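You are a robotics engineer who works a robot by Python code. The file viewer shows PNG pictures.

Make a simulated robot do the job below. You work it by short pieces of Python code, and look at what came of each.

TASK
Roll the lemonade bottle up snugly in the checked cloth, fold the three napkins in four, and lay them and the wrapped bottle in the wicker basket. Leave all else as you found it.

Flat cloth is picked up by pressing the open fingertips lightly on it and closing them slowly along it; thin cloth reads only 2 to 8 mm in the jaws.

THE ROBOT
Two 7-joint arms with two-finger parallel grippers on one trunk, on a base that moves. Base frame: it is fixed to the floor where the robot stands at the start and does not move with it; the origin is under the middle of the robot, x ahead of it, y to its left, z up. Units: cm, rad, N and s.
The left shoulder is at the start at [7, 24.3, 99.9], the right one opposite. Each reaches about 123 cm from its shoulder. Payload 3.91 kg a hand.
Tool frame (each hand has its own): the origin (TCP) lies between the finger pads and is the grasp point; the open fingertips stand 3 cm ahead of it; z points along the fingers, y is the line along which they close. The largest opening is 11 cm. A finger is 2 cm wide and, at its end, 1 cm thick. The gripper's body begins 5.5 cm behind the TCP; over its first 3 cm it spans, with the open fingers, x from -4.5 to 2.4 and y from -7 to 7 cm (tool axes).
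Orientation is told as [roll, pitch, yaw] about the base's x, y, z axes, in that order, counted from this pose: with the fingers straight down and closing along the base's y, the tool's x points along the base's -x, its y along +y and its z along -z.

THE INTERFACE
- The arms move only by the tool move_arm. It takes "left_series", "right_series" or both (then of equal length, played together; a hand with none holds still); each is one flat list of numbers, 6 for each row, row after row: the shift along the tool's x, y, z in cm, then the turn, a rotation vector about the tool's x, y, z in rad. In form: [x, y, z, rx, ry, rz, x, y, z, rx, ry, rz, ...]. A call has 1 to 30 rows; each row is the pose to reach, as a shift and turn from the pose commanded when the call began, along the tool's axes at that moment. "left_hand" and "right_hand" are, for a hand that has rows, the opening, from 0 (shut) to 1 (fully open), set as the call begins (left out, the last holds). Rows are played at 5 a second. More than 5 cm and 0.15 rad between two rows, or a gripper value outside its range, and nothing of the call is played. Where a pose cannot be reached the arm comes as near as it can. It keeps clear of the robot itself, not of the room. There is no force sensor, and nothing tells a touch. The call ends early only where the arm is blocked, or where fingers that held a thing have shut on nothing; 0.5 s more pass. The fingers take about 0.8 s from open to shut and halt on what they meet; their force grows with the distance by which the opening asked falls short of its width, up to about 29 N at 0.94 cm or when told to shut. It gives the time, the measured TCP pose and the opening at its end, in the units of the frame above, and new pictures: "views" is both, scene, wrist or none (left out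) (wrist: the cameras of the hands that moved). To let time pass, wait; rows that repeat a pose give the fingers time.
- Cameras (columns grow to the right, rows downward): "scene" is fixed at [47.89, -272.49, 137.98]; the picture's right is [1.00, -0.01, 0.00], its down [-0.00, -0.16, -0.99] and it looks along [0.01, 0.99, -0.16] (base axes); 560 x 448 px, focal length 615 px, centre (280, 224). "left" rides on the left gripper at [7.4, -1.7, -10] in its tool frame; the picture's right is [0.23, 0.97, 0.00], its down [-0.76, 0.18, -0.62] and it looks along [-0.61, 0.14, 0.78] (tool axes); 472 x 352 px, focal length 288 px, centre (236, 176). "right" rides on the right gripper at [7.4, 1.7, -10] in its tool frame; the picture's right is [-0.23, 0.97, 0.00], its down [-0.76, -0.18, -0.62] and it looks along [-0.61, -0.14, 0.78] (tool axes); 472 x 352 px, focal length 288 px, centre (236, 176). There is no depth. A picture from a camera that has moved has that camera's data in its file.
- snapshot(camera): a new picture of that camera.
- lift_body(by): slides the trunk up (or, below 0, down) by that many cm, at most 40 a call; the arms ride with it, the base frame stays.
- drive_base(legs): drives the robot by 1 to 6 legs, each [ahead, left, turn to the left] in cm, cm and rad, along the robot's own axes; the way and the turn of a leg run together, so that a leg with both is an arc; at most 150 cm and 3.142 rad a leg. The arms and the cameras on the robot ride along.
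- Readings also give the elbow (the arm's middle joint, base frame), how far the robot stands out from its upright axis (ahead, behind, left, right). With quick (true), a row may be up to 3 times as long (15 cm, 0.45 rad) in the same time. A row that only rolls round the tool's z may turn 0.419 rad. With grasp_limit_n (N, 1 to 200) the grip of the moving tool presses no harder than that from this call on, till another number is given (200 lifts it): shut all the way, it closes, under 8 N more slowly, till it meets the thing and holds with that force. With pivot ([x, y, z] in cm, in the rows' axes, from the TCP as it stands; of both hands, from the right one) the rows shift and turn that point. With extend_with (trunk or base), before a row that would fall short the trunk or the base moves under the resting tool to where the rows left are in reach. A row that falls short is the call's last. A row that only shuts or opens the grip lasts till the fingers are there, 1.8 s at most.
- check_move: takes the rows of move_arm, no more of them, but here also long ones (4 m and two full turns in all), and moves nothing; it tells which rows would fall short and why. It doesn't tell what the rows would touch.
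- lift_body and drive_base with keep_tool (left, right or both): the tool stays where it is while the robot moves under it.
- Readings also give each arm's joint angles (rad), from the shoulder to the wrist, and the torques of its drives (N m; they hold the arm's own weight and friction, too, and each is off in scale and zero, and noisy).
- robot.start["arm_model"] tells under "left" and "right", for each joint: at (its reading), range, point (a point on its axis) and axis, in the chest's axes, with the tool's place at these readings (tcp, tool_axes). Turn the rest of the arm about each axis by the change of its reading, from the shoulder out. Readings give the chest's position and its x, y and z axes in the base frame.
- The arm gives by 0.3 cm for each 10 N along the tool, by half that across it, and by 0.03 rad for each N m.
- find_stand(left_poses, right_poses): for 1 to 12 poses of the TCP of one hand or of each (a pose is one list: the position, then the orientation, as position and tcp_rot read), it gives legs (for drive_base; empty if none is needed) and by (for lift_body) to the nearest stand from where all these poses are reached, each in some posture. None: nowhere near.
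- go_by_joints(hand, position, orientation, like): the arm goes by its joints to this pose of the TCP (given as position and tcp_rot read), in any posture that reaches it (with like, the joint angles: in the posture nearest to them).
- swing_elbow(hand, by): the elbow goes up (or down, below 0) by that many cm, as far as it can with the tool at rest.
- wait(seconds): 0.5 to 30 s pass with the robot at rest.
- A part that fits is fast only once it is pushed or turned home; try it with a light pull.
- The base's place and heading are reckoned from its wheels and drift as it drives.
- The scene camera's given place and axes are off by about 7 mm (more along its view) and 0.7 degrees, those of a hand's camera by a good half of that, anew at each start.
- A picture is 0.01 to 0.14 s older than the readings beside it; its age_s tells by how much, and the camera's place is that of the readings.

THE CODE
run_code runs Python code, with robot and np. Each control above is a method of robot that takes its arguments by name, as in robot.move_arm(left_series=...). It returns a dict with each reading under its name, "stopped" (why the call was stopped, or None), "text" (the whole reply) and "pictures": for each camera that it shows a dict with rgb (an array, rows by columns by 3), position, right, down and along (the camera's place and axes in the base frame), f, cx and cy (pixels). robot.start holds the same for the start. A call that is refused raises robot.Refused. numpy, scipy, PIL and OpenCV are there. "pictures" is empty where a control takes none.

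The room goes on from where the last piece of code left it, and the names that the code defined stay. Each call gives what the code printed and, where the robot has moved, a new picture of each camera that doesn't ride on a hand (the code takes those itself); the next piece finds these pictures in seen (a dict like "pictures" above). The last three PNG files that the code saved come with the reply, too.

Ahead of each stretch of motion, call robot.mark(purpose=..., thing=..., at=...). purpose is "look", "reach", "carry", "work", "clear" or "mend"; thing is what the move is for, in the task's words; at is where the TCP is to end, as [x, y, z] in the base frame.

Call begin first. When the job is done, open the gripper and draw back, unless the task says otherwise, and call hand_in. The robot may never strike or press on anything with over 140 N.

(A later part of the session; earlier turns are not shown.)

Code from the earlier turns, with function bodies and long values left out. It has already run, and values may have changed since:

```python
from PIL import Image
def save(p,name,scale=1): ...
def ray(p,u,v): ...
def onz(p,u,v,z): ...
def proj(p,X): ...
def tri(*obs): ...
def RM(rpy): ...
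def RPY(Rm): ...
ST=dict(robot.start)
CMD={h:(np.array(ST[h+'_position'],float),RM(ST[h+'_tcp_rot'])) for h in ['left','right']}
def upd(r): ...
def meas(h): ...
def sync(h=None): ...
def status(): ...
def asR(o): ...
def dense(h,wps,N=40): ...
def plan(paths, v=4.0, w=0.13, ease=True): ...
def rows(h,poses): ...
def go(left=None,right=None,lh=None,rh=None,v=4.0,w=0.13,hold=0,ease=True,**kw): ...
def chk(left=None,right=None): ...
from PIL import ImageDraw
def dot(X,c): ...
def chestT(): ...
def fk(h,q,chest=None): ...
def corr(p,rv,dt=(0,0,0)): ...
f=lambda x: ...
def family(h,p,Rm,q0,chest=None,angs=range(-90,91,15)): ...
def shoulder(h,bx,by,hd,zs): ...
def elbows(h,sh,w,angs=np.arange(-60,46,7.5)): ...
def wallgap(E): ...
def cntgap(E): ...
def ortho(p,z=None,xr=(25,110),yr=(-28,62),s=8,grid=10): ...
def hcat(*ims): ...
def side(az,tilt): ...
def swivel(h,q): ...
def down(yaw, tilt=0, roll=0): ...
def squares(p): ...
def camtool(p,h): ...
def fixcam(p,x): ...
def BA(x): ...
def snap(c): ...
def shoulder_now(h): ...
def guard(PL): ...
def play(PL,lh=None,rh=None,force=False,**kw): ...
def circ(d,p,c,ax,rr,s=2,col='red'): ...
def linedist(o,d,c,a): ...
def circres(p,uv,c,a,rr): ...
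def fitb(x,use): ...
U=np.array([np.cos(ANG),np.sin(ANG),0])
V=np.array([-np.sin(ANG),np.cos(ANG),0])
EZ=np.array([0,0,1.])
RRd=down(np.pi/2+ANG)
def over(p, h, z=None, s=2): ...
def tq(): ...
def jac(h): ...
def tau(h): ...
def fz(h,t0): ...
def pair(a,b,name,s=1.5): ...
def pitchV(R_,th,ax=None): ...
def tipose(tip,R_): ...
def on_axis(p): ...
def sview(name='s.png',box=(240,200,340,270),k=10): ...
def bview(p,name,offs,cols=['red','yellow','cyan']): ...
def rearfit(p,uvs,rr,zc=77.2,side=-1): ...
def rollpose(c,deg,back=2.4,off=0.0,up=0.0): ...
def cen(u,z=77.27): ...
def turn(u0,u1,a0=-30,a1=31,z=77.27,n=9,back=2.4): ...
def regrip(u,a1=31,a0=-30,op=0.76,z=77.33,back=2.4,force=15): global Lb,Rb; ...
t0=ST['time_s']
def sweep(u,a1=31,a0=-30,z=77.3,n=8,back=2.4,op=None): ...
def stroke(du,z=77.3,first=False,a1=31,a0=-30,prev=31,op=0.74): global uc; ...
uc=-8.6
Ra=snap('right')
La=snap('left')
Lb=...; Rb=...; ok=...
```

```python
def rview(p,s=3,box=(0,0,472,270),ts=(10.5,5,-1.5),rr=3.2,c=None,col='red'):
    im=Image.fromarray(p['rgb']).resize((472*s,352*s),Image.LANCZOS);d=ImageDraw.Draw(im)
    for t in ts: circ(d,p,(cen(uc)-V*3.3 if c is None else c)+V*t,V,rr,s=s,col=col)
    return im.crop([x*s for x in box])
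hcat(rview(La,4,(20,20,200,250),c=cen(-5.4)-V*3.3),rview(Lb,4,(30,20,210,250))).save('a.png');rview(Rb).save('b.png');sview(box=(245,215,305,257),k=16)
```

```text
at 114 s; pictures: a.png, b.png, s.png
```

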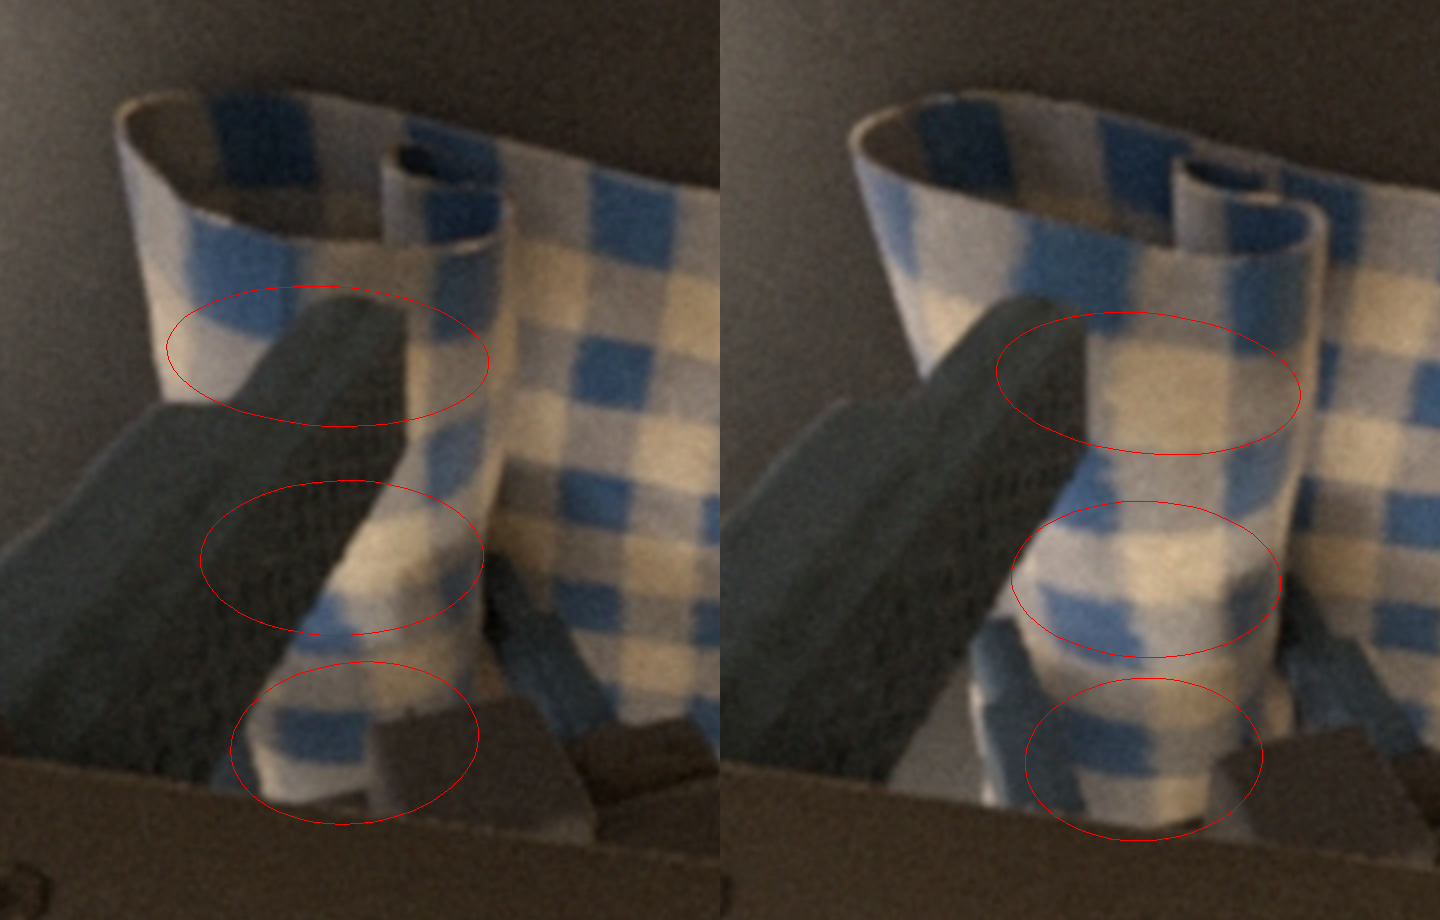

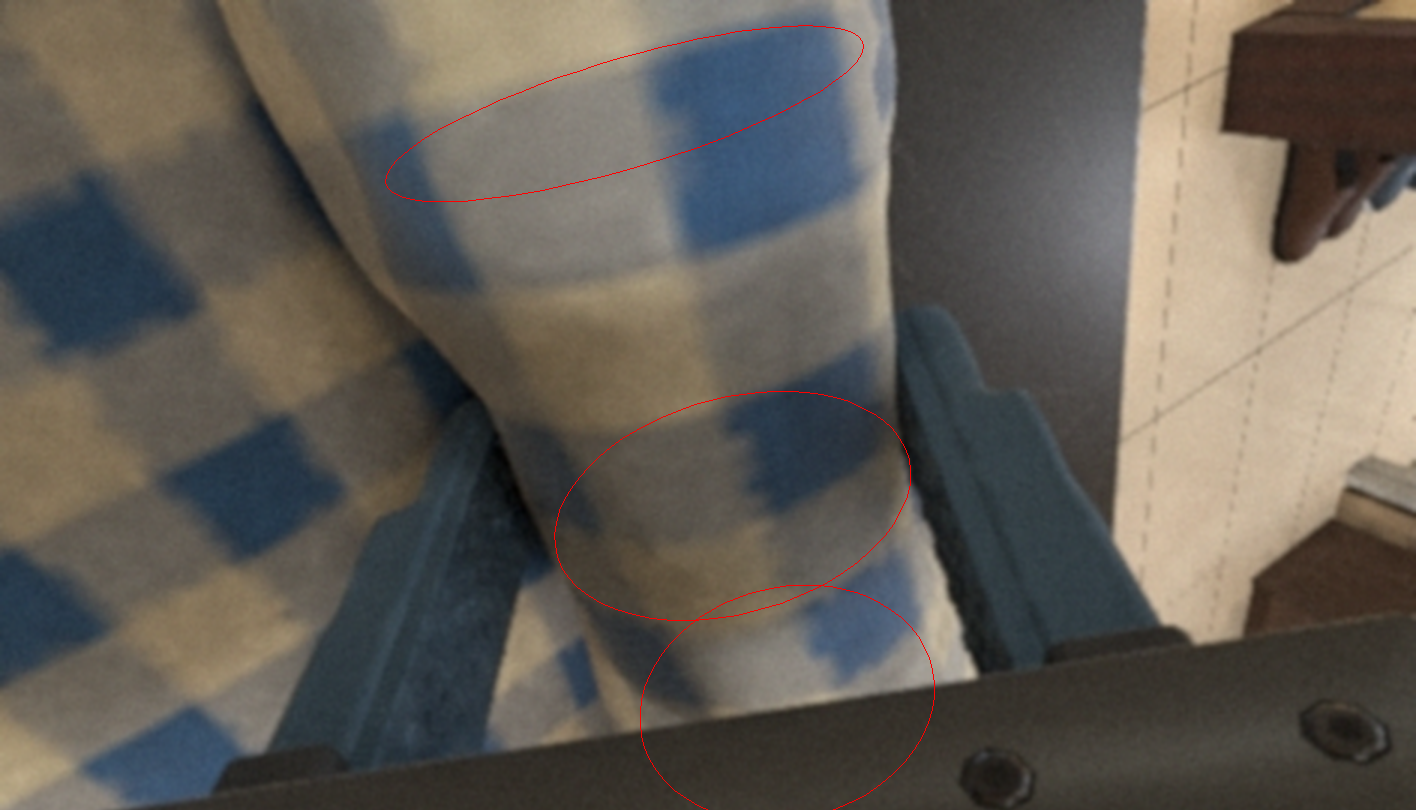

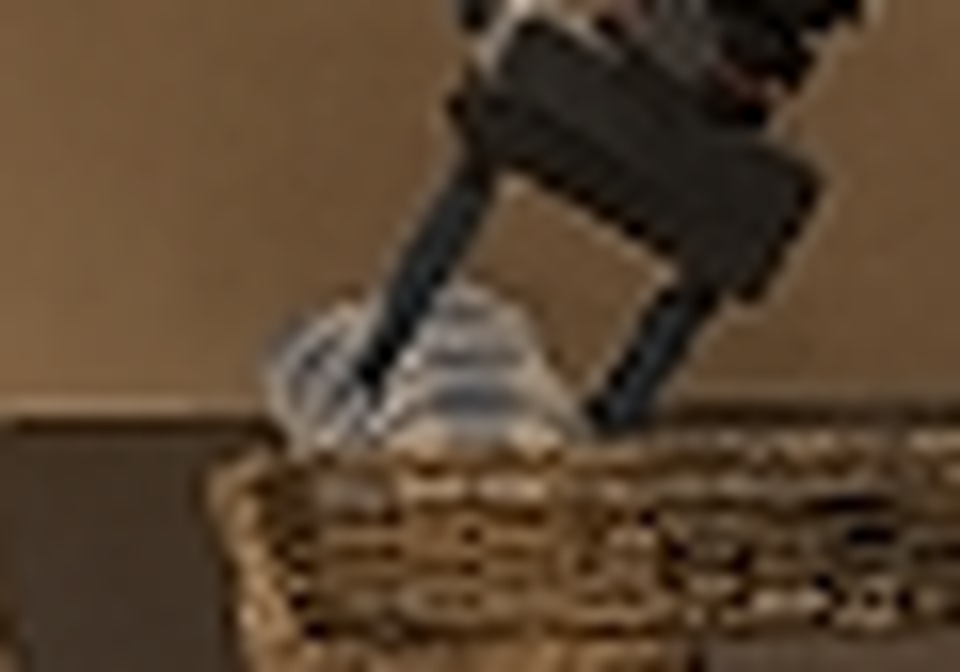

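```python
robot.mark(purpose='mend',thing='take the slack out of the checked cloth',at=rollpose(cen(uc-3.6),31)[0].tolist())
seq=[(uc-0.2,0.6),(uc-1.3,0.8),(uc-2.5,0.8),(uc-3.4,0.5),(uc-3.6,0.1)]
r=play({'right':[rollpose(cen(u,77.3+h),31) for u,h in seq]},verbose=False);uc-=3.6
Ra=snap('right');La=snap('left');print(ST['right_position'],CMD['right'][0])
r=play({'right':[CMD['right']]},rh=0.76,grasp_limit_n=200)
Rb=snap('right');Lb=snap('left')
hcat(rview(La,4,(20,20,200,250)),rview(Lb,4,(20,20,200,250))).save('a.png');hcat(rview(Ra,3,(110,0,370,260)),rview(Rb,3,(110,0,370,260))).save('b.png')
```

```text
[45.68, 32.58, 79.38] [45.56173249 32.62820705 79.45720152]
left [54.11, 46.62, 90.98] [0.0, 0.0, -1.477] open 10.96 elbow [5.2, 52.5, 122.7] q [1.2, 0.73, -1.54, 1.57, 1.28, -1.35, -1.26]
right [45.59, 32.61, 79.41] [0.545, 0.003, 1.667] open 8.29 elbow [65.5, -12.1, 115.9] q [1.16, 0.18, -1.79, 1.31, 1.82, -1.14, -0.02]
t 116.0 stopped None chest [3.42, -20.55, 137.87] base [2.47, -21.62, 0.646] out [89.0, 27.0, 66.0, 39.0]
guard {'right': (32.0, 87.7)}
at 116 s; pictures: scene, a.png, b.png
```

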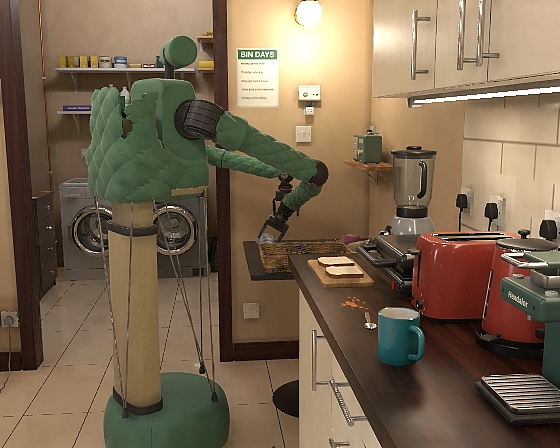

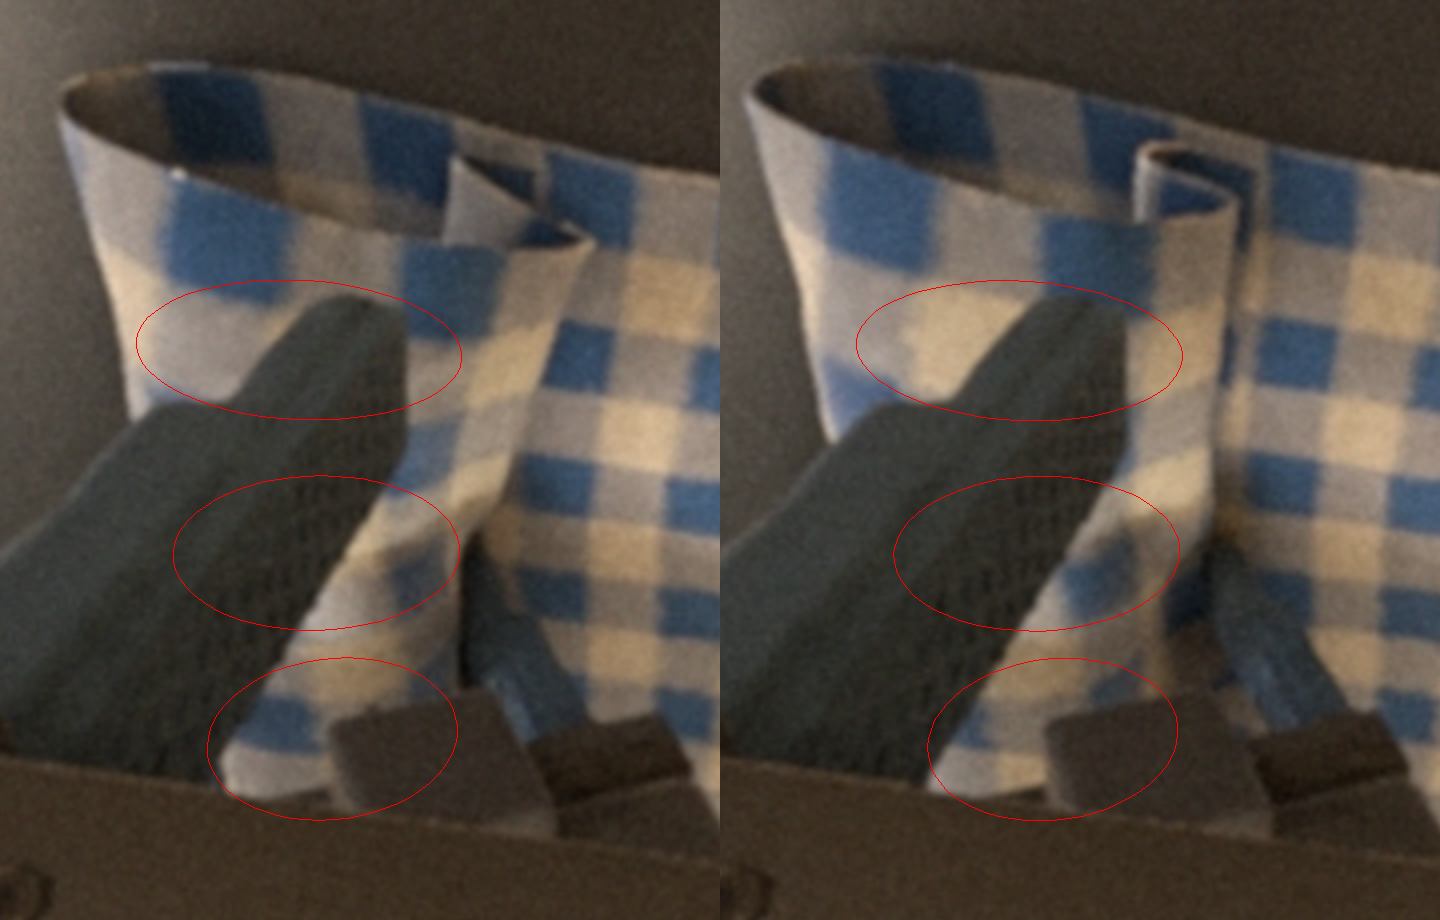

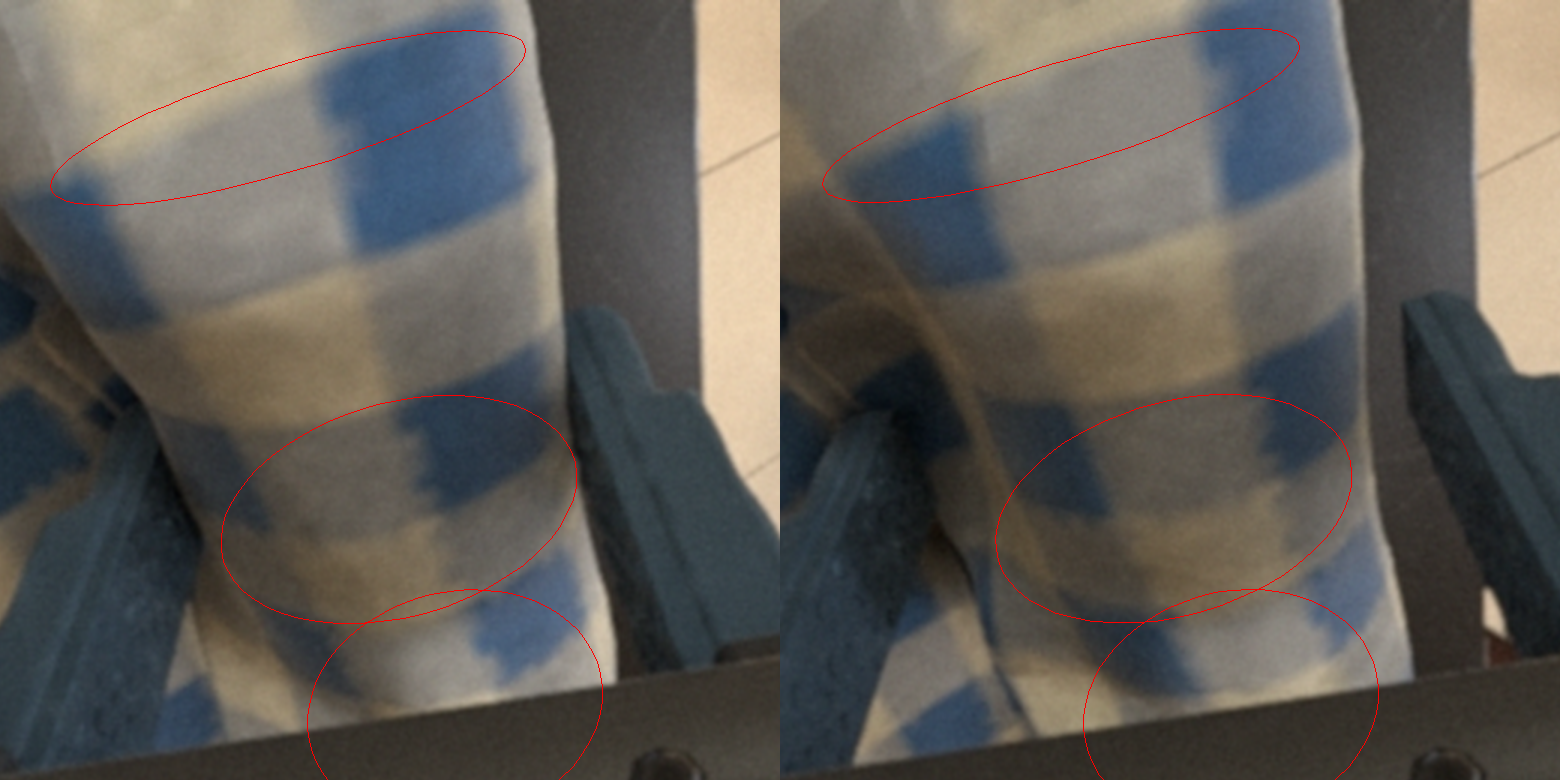

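```python
c=cen(uc)
robot.mark(purpose='work',thing='roll the lemonade bottle in the cloth',at=(c+EZ*7.5).tolist())
ps=[rollpose(c+U*0.55,31,2.4+0.4),rollpose(c+U*0.7,31,2.4+1.6),rollpose(c+U*0.7,30,2.4+3.4),rollpose(c+U*0.5,24,2.4+5.3),rollpose(c+U*0.2,16,2.4+6.2),rollpose(c-U*0.2,8,2.4+6.3)]
r=play({'right':ps},verbose=False)
cs=cen(uc-0.4)
r=play({'right':[(cs+U*(-1.0)+EZ*8.5,RRd),(cs+U*(-2.3)+EZ*8.0,RRd),(cs+U*(-2.3)+EZ*7.8,RRd)]},rh=0.0)
Rb=snap('right');Lb=snap('left');uc-=0.4
hcat(rview(Lb,3,(20,20,200,250)),rview(Rb,3,(110,0,400,260))).save('a.png')
ortho(Lb,xr=(32,72),yr=(20,50),s=14,grid=5).save('c.png')
```

```text
left [54.12, 46.63, 90.97] [0.0, 0.0, -1.477] open 10.96 elbow [5.2, 52.6, 122.7] q [1.2, 0.73, -1.54, 1.57, 1.28, -1.35, -1.26]
right [41.75, 32.13, 84.99] [-0.004, 0.0, 1.667] open 0.0 elbow [65.9, -5.9, 127.4] q [1.4, 0.09, -2.02, 1.6, 1.36, -1.12, 0.58]
t 119.5 stopped None chest [3.41, -20.47, 137.82] base [2.47, -21.62, 0.646] out [89.0, 27.0, 67.0, 33.0]
guard {'right': (38.5, 78.7)}
at 120 s; pictures: scene, a.png, c.png
```

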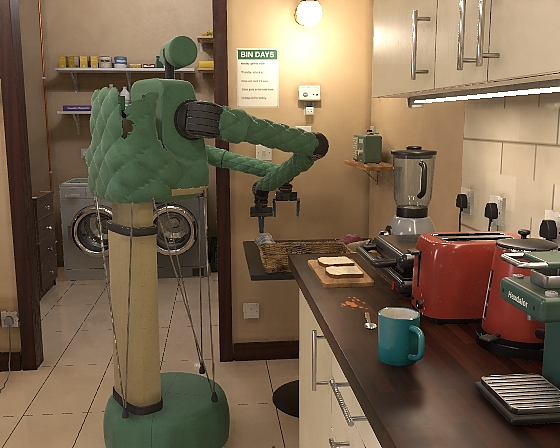

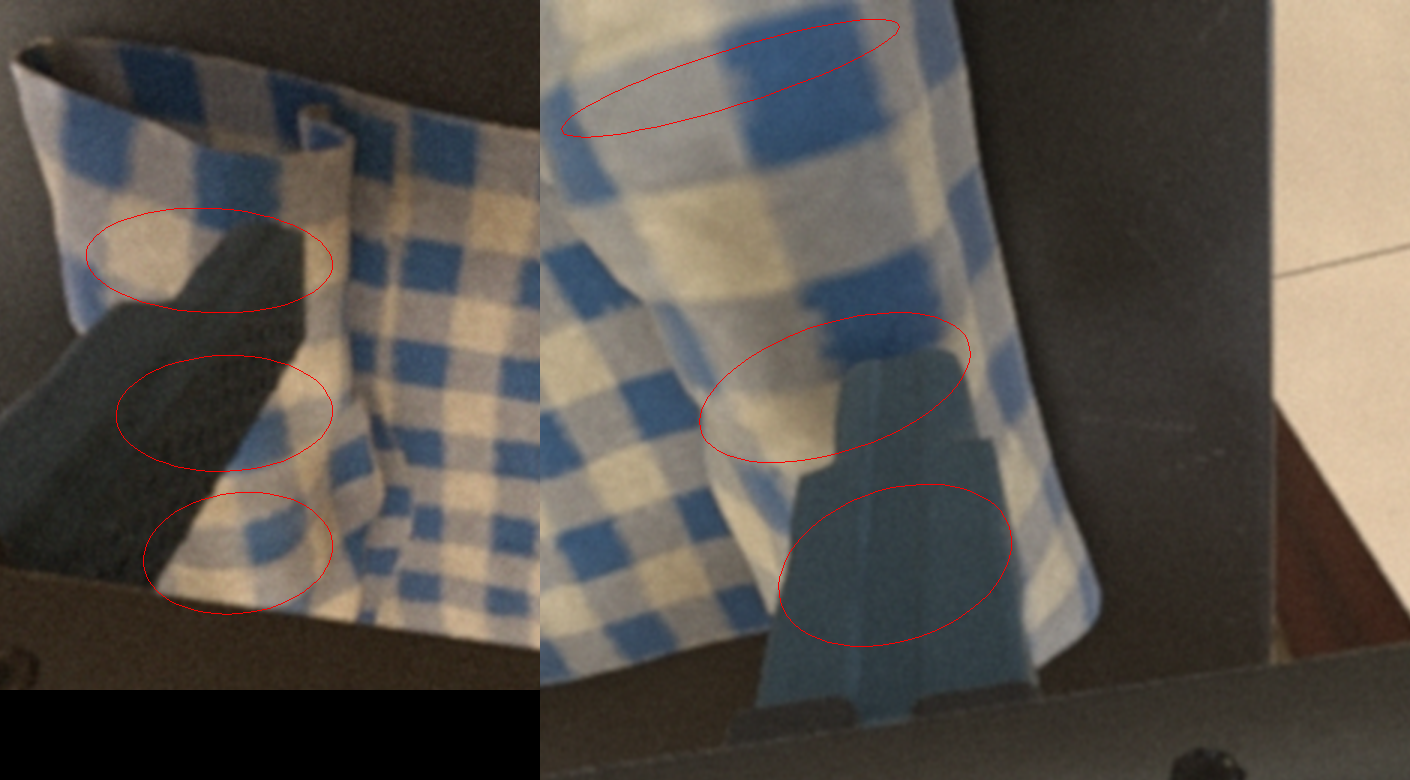

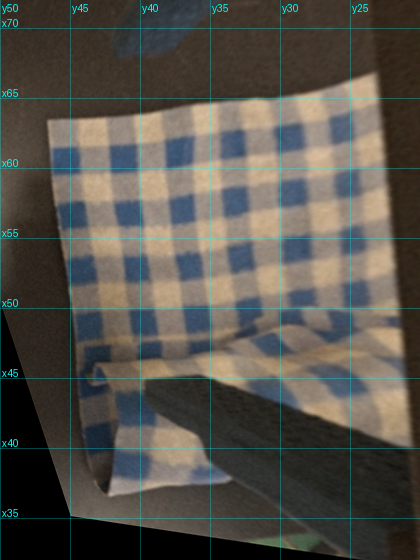

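```python
S_=[snap('scene') for _ in range(6)]
avg=np.mean([s['rgb'].astype(float) for s in S_],0).astype(np.uint8)
im=Image.fromarray(avg).crop((245,222,295,252)).resize((1000,600),Image.BICUBIC);d=ImageDraw.Draw(im)
# place the circles by the right fingertip seen in the same picture
pt=meas('right')[0]-EZ*3;uv=proj(S_[0],pt);print(uv)
for du,col in[(0,'red'),(-1,'yellow')]:
    a=np.linspace(0,6.283,60)[:,None];q=(proj(S_[0],cen(uc+du)+3.15*(np.cos(a)*U+np.sin(a)*EZ))+0.5-[245,222])*20;d.line([tuple(x) for x in q],fill=col)
q=(uv+0.5-[245,222])*20;d.ellipse((q[0]-3,q[1]-3,q[0]+3,q[1]+3),fill='cyan')
im.save('s.png');rview(Rb,3,(60,0,420,260)).save('a.png')
```

```text
[260.1152886  231.78534111]
at 120 s; pictures: s.png, a.png
```

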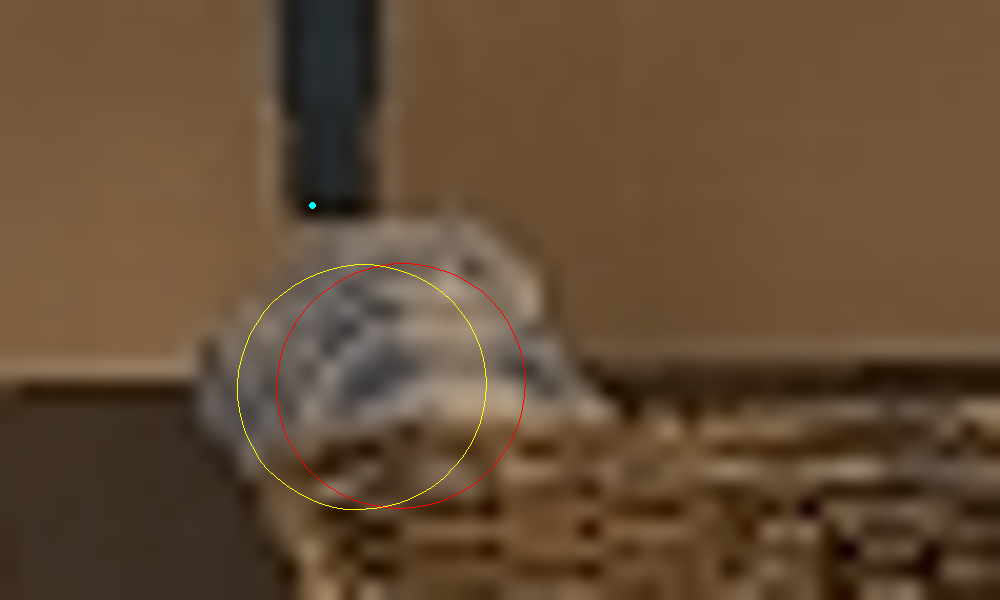

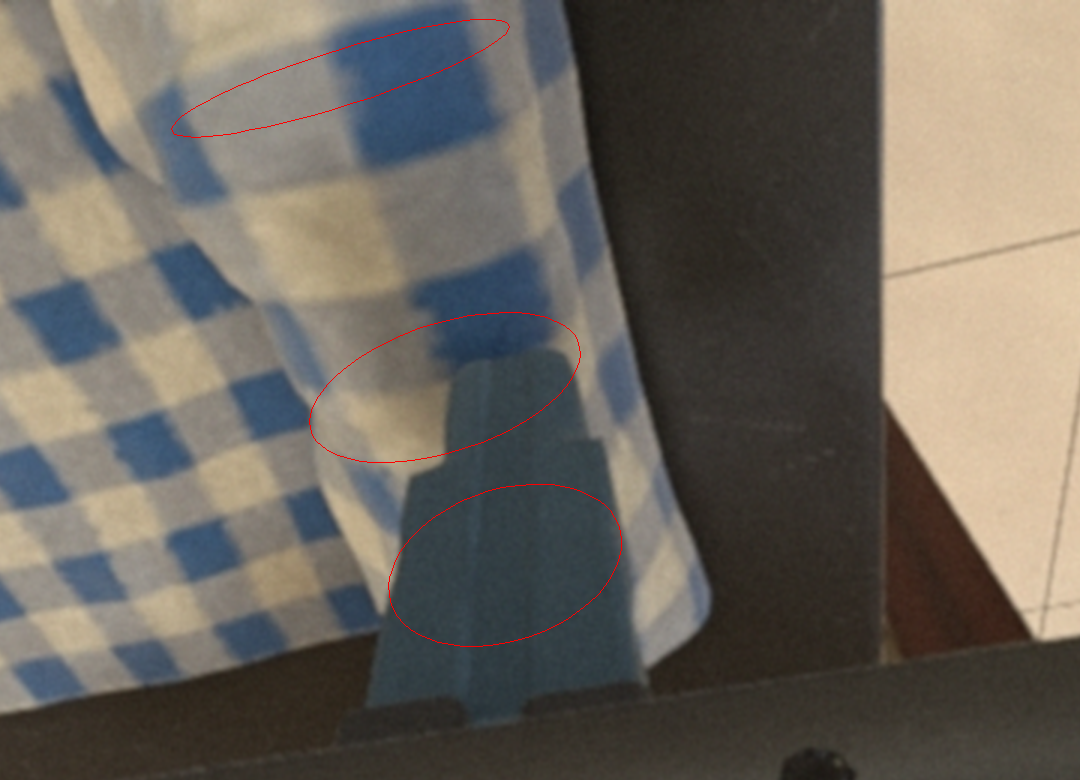

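```python
robot.mark(purpose='mend',thing='take the slack out of the checked cloth',at=rollpose(cen(uc-3.4),0)[0].tolist())
r=play({'right':[rollpose(cen(uc-1.3),0,7.9),rollpose(cen(uc-0.4),0,7.9),rollpose(cen(uc),0,7.6),rollpose(cen(uc),0,6.2),rollpose(cen(uc),0,4.3),rollpose(cen(uc),0,2.8),rollpose(cen(uc),0,2.2)]},rh=0.88,verbose=False)
r=play({'right':[CMD['right']]},rh=0,grasp_limit_n=15,verbose=False);print(ST['right_opening'])
Ra=snap('right');La=snap('left');pair(La,Ra,'a.png')
seq=[(uc,0.6),(uc-0.9,0.9),(uc-1.9,0.9),(uc-2.7,0.7),(uc-3.2,0.3),(uc-3.4,0.0)]
r=play({'right':[rollpose(cen(u,77.27+h),0,2.2) for u,h in seq]});uc-=3.4
Rb=snap('right');Lb=snap('left');pair(Lb,Rb,'b.png')
hcat(*[ortho(p,xr=(30,70),yr=(20,50),s=14,grid=5) for p in (La,Lb)]).save('c.png')
```

```text
6.13
left [54.12, 46.6, 90.99] [0.0, 0.0, -1.477] open 10.96 elbow [5.2, 52.6, 122.7] q [1.2, 0.73, -1.54, 1.57, 1.28, -1.35, -1.26]
right [40.71, 32.09, 79.63] [-0.004, 0.004, 1.667] open 6.13 elbow [64.2, -5.1, 123.8] q [1.34, 0.05, -2.06, 1.53, 1.32, -1.08, 0.58]
t 124.9 stopped None chest [3.38, -20.5, 137.81] base [2.47, -21.62, 0.646] out [89.0, 27.0, 67.0, 32.0]
guard {'right': (38.6, 81.6)}
at 125 s; pictures: scene, a.png, b.png, c.png
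```

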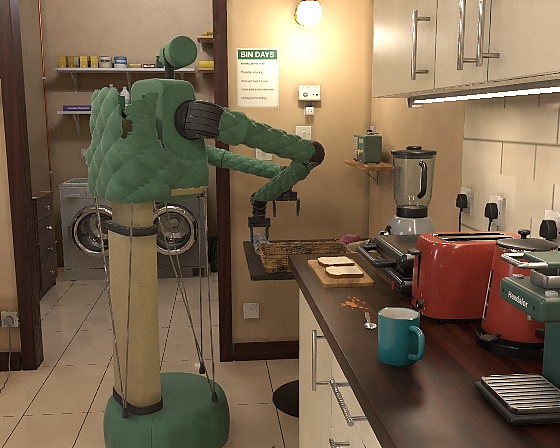

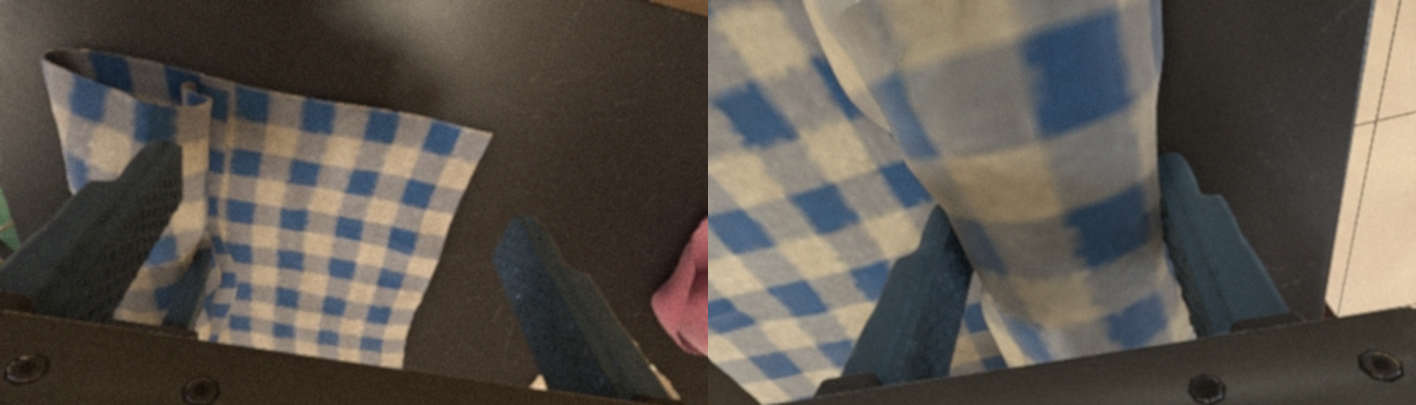

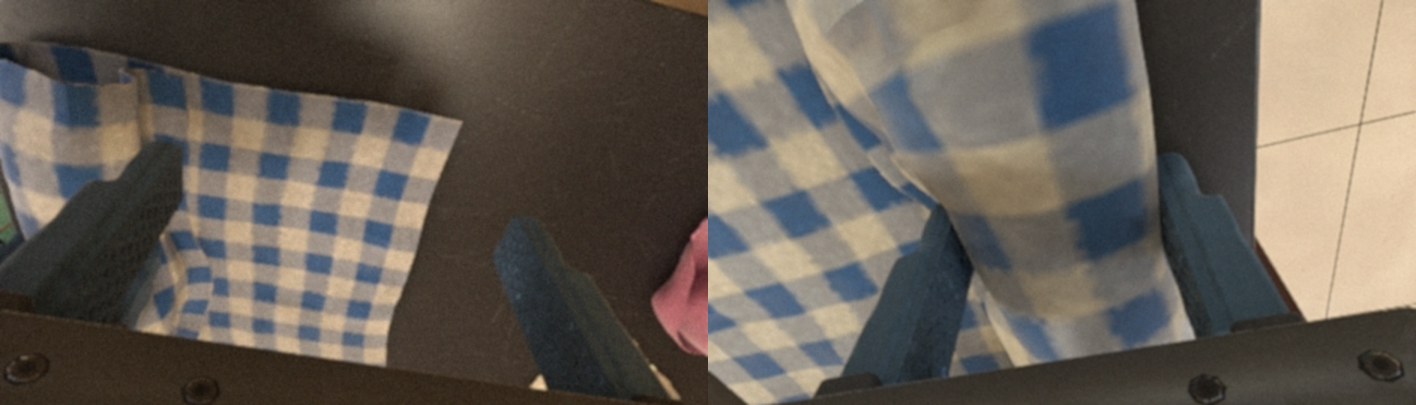

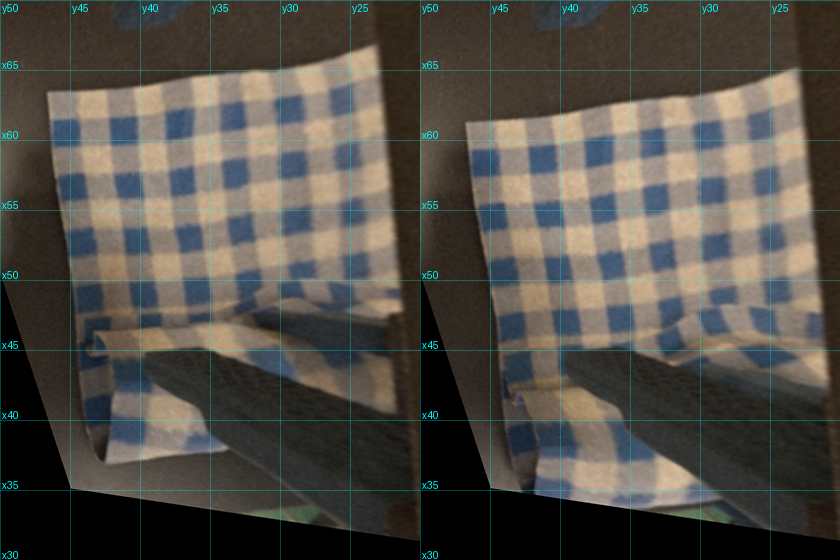

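```python
def rack(u0,zc=77.25,r=3.15,g=3.4,f0=20,f1=20,press=0.35,step=0.55):
    b=np.arcsin(g/2/r);f0,f1=np.radians(f0),np.radians(f1);T=[];c=0
    def arc(t0,t1,off):
        nonlocal c
        for t in np.linspace(t0,t1,20): T.append((c+r*(t-t0),c+r*(t-t0)+r*np.sin(t)-off,r*np.cos(t)))
        c+=r*(t1-t0)
    arc(-f0,0,g/2+1);c+=1;arc(0,b,g/2);arc(-b,0,-g/2);c+=1;arc(0,f1,-g/2-1)
    T=np.array(T);n=int(np.ceil(c/step))+1;wt=np.ones(n);wt[0]=.6;wt[-2:]=[.7,.35];ss=np.r_[0,np.cumsum(wt)/wt.sum()*c]
    ps=[(cen(u0+np.interp(s,T[:,0],T[:,1]),zc+np.interp(s,T[:,0],T[:,2])+3-press),RRd) for s in ss]
    return ps,c
robot.mark(purpose='work',thing='roll the lemonade bottle in the cloth',at=cen(uc+11.5,83).tolist())
r=play({'right':[CMD['right']]},rh=0.72,grasp_limit_n=200,verbose=False)
ps,dc=rack(uc-0.2);print(dc,ps[0][0],ps[-1][0])
r=play({'right':[rollpose(cen(uc),0,b) for b in(3.8,5.8,7.3)]},verbose=False)
r=play({'right':[(cen(uc-1.3,84.7),RRd),(cen(uc-2.9,84.6),RRd),(ps[0][0]+EZ*1.0,RRd)]},rh=0.31,verbose=False)
Ra=snap('right');La=snap('left')
r=play({'right':[(ps[0][0]+EZ*0.3,RRd)]+ps})
uc=uc-0.2+dc;print(CMD['right'][0])
Rb=snap('right');Lb=snap('left');pair(La,Ra,'a.png')
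hcat(rview(Lb,3,(20,20,240,250)),rview(Rb,3,(110,0,400,260))).save('b.png')
```

```text
7.790492691842109 [36.58977381 31.76430569 82.86003176] [51.86434706 33.23507981 82.86003176]
left [54.12, 46.62, 90.99] [0.0, 0.0, -1.477] open 10.96 elbow [5.1, 52.6, 122.7] q [1.2, 0.74, -1.54, 1.57, 1.28, -1.35, -1.26]
right [52.07, 33.16, 82.81] [0.0, -0.002, 1.665] open 3.36 elbow [67.6, -8.8, 126.3] q [1.38, 0.15, -2.01, 1.45, 1.41, -1.08, 0.37]
t 132.3 stopped None chest [3.46, -20.51, 137.79] base [2.47, -21.62, 0.646] out [89.0, 27.0, 67.0, 38.0]
guard {'right': (36.6, 83.4)}
[51.86434706 33.23507981 82.86003176]
at 132 s; pictures: scene, a.png, b.png
```

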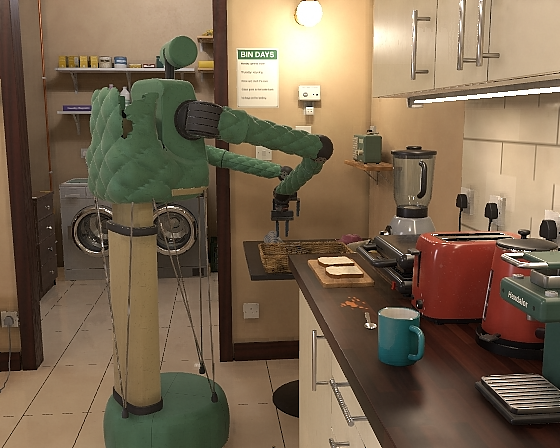

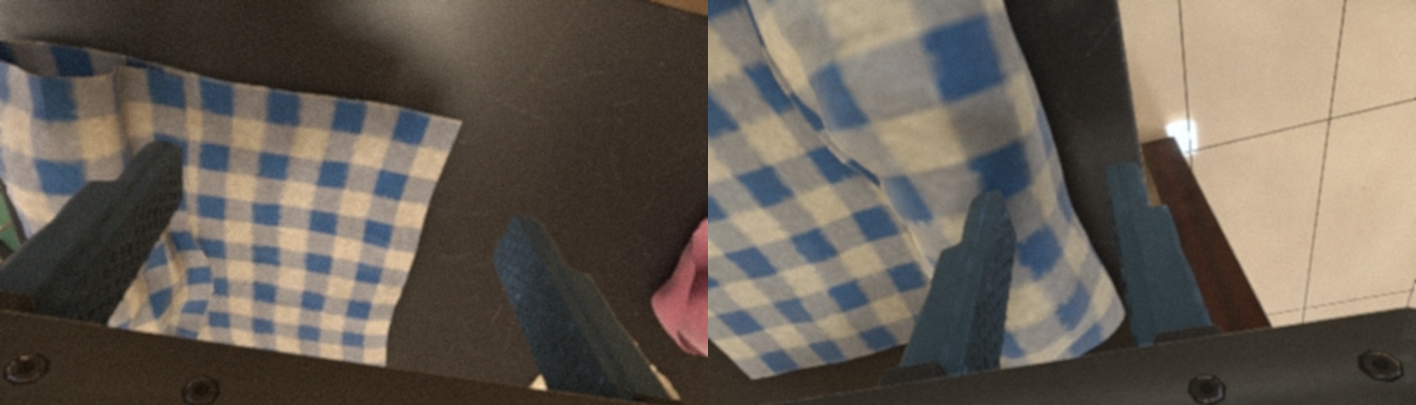

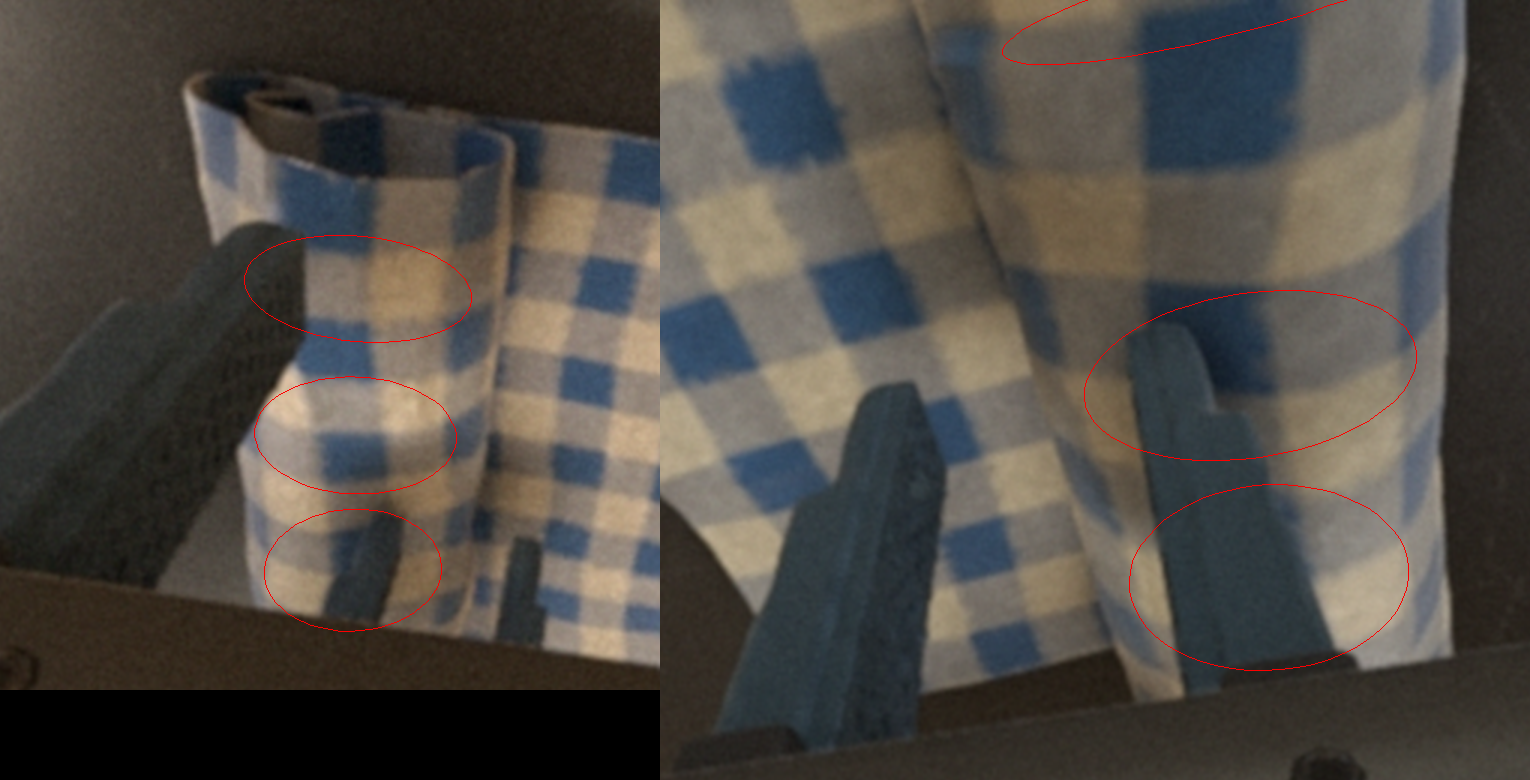

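```python
def rackstroke(u0,press=0.5,zc=77.22,**k):
    ps,dc=rack(u0,zc=zc,press=press,**k)
    p0=CMD['right'][0];s=ps[0][0];top=85.0
    a=p0.copy();a[2]=84.2;b=p0+(s-p0)*0.25;b[2]=top;c=p0+(s-p0)*0.65;c[2]=top;d=s.copy();d[2]=84.5
    r=play({'right':[(x,RRd) for x in(a,b,c,d)]},verbose=False)
    global Ra,La
    Ra=snap('right');La=snap('left')
    r=play({'right':[(s+EZ*0.6,RRd)]+ps},verbose=False)
    print(ST['right_position'],CMD['right'][0].round(2),ST['stopped'],ST['time_s'])
    return u0+dc
u_=uc;uc=rackstroke(uc-0.3)
Rb=snap('right');Lb=snap('left')
hcat(rview(La,3,(20,20,260,250),c=cen(u_)-V*3.3),rview(Ra,3,(60,0,350,260),c=cen(u_)-V*3.3)).save('a.png')
hcat(rview(Lb,3,(80,20,320,250)),rview(Rb,3,(110,0,400,260))).save('b.png')
ortho(Lb,xr=(40,70),yr=(20,50),s=14,grid=5).save('c.png')
```

```text
[59.46, 33.93, 83.07] [59.32 33.95 82.68] None 137.6
at 138 s; pictures: scene, a.png, b.png, c.png
```

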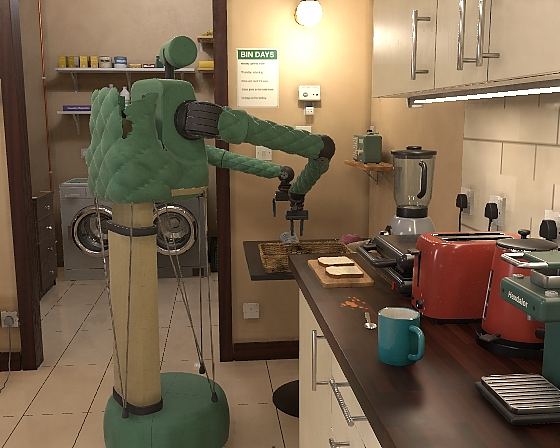

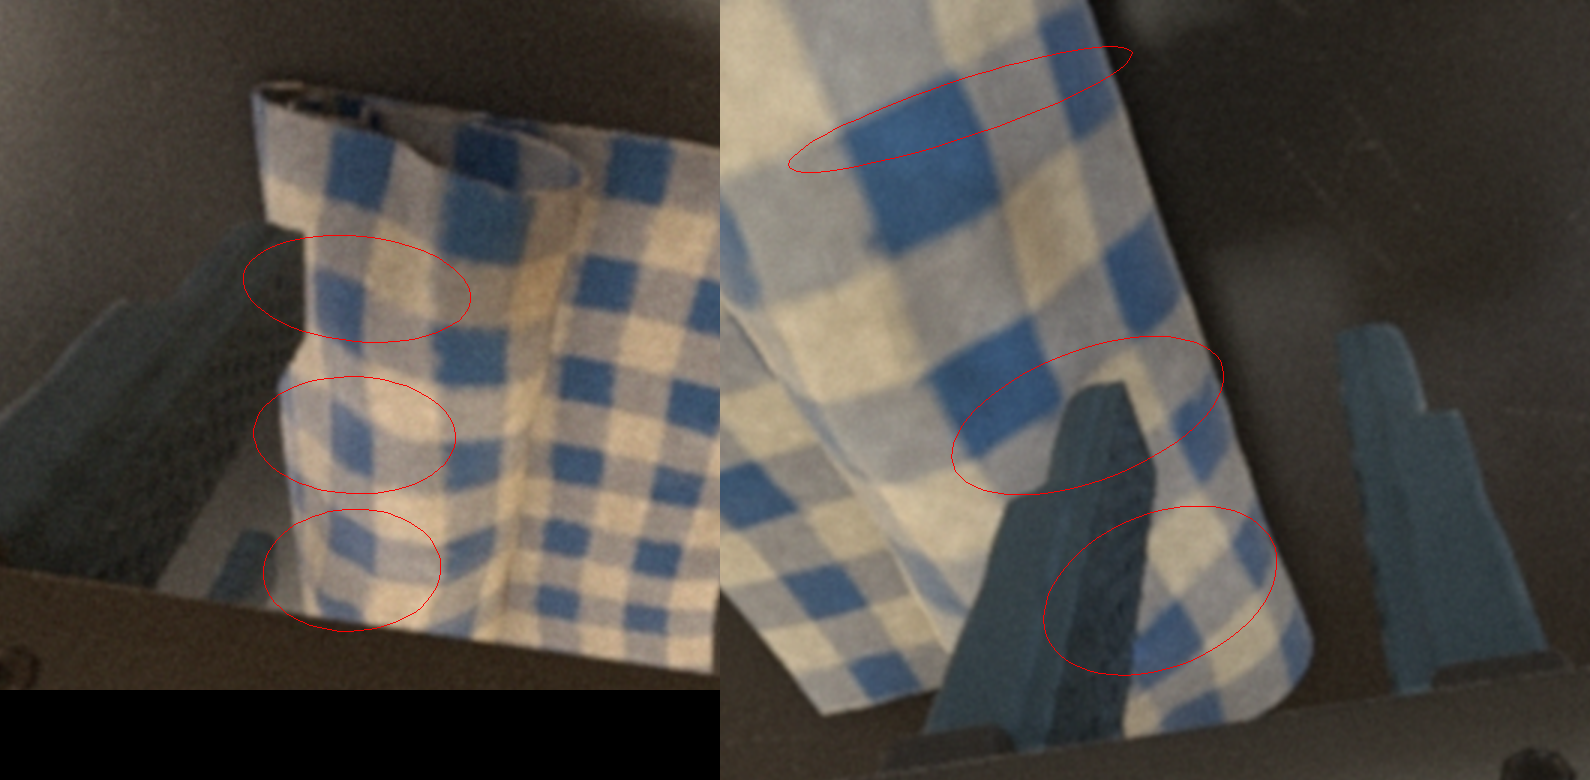

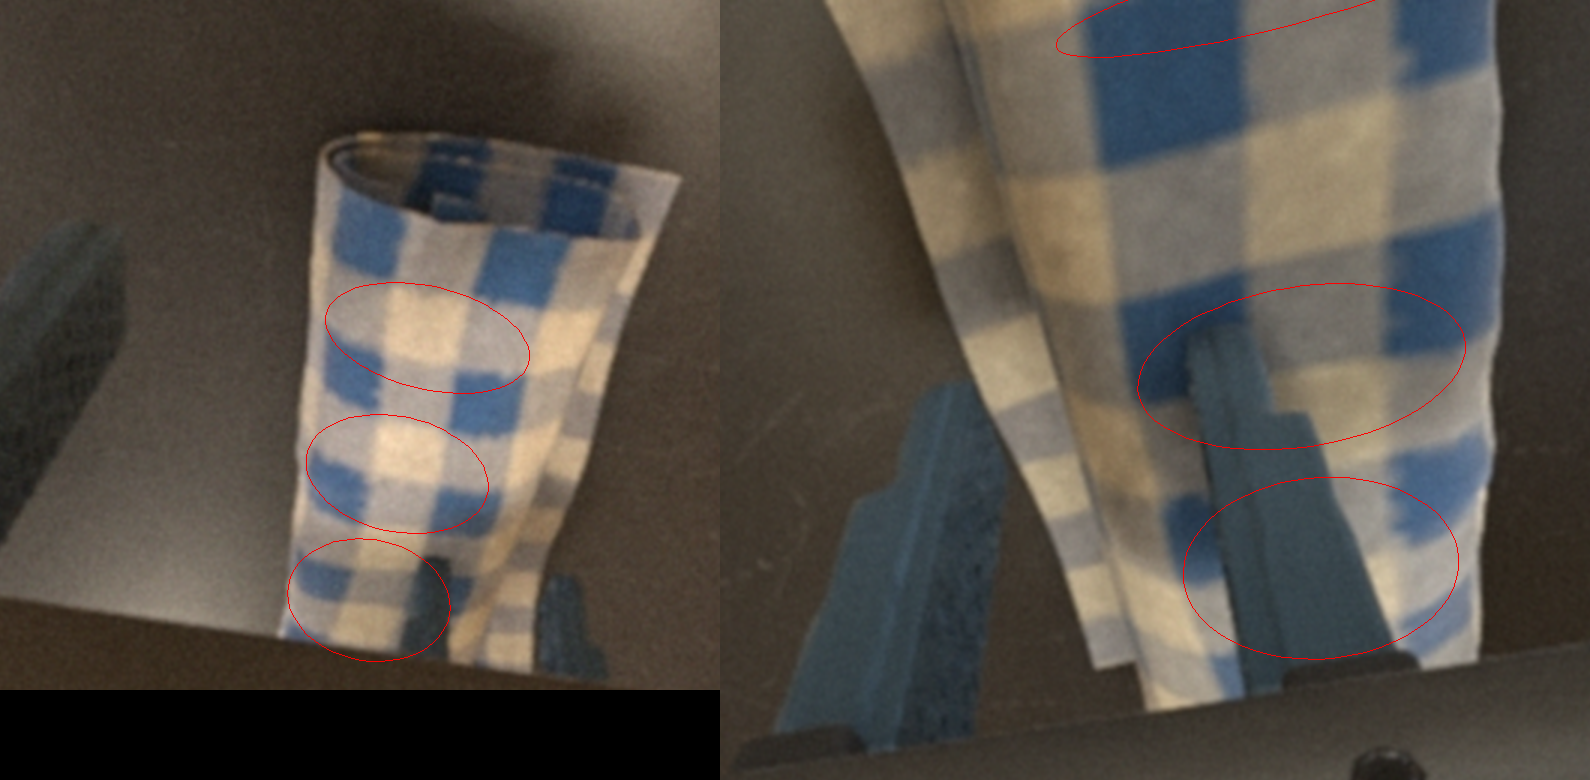

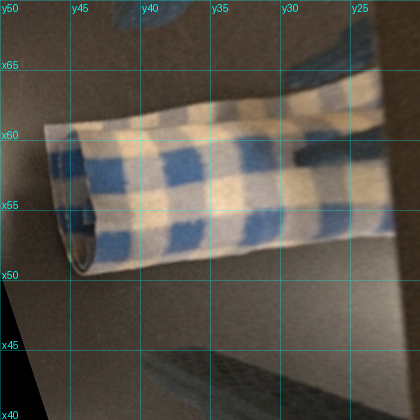

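```python
u_=uc;uc=rackstroke(uc+0.1,press=0.42)
Rb=snap('right');Lb=snap('left')
hcat(rview(La,3,(100,20,340,250),c=cen(u_)-V*3.3),rview(Ra,3,(60,0,350,260),c=cen(u_)-V*3.3)).save('a.png')
hcat(rview(Lb,3,(160,20,400,260)),rview(Rb,3,(110,0,400,260))).save('b.png')
```

```text
[67.42, 34.65, 83.01] [67.17 34.71 82.76] None 142.7
at 143 s; pictures: scene, a.png, b.png
```

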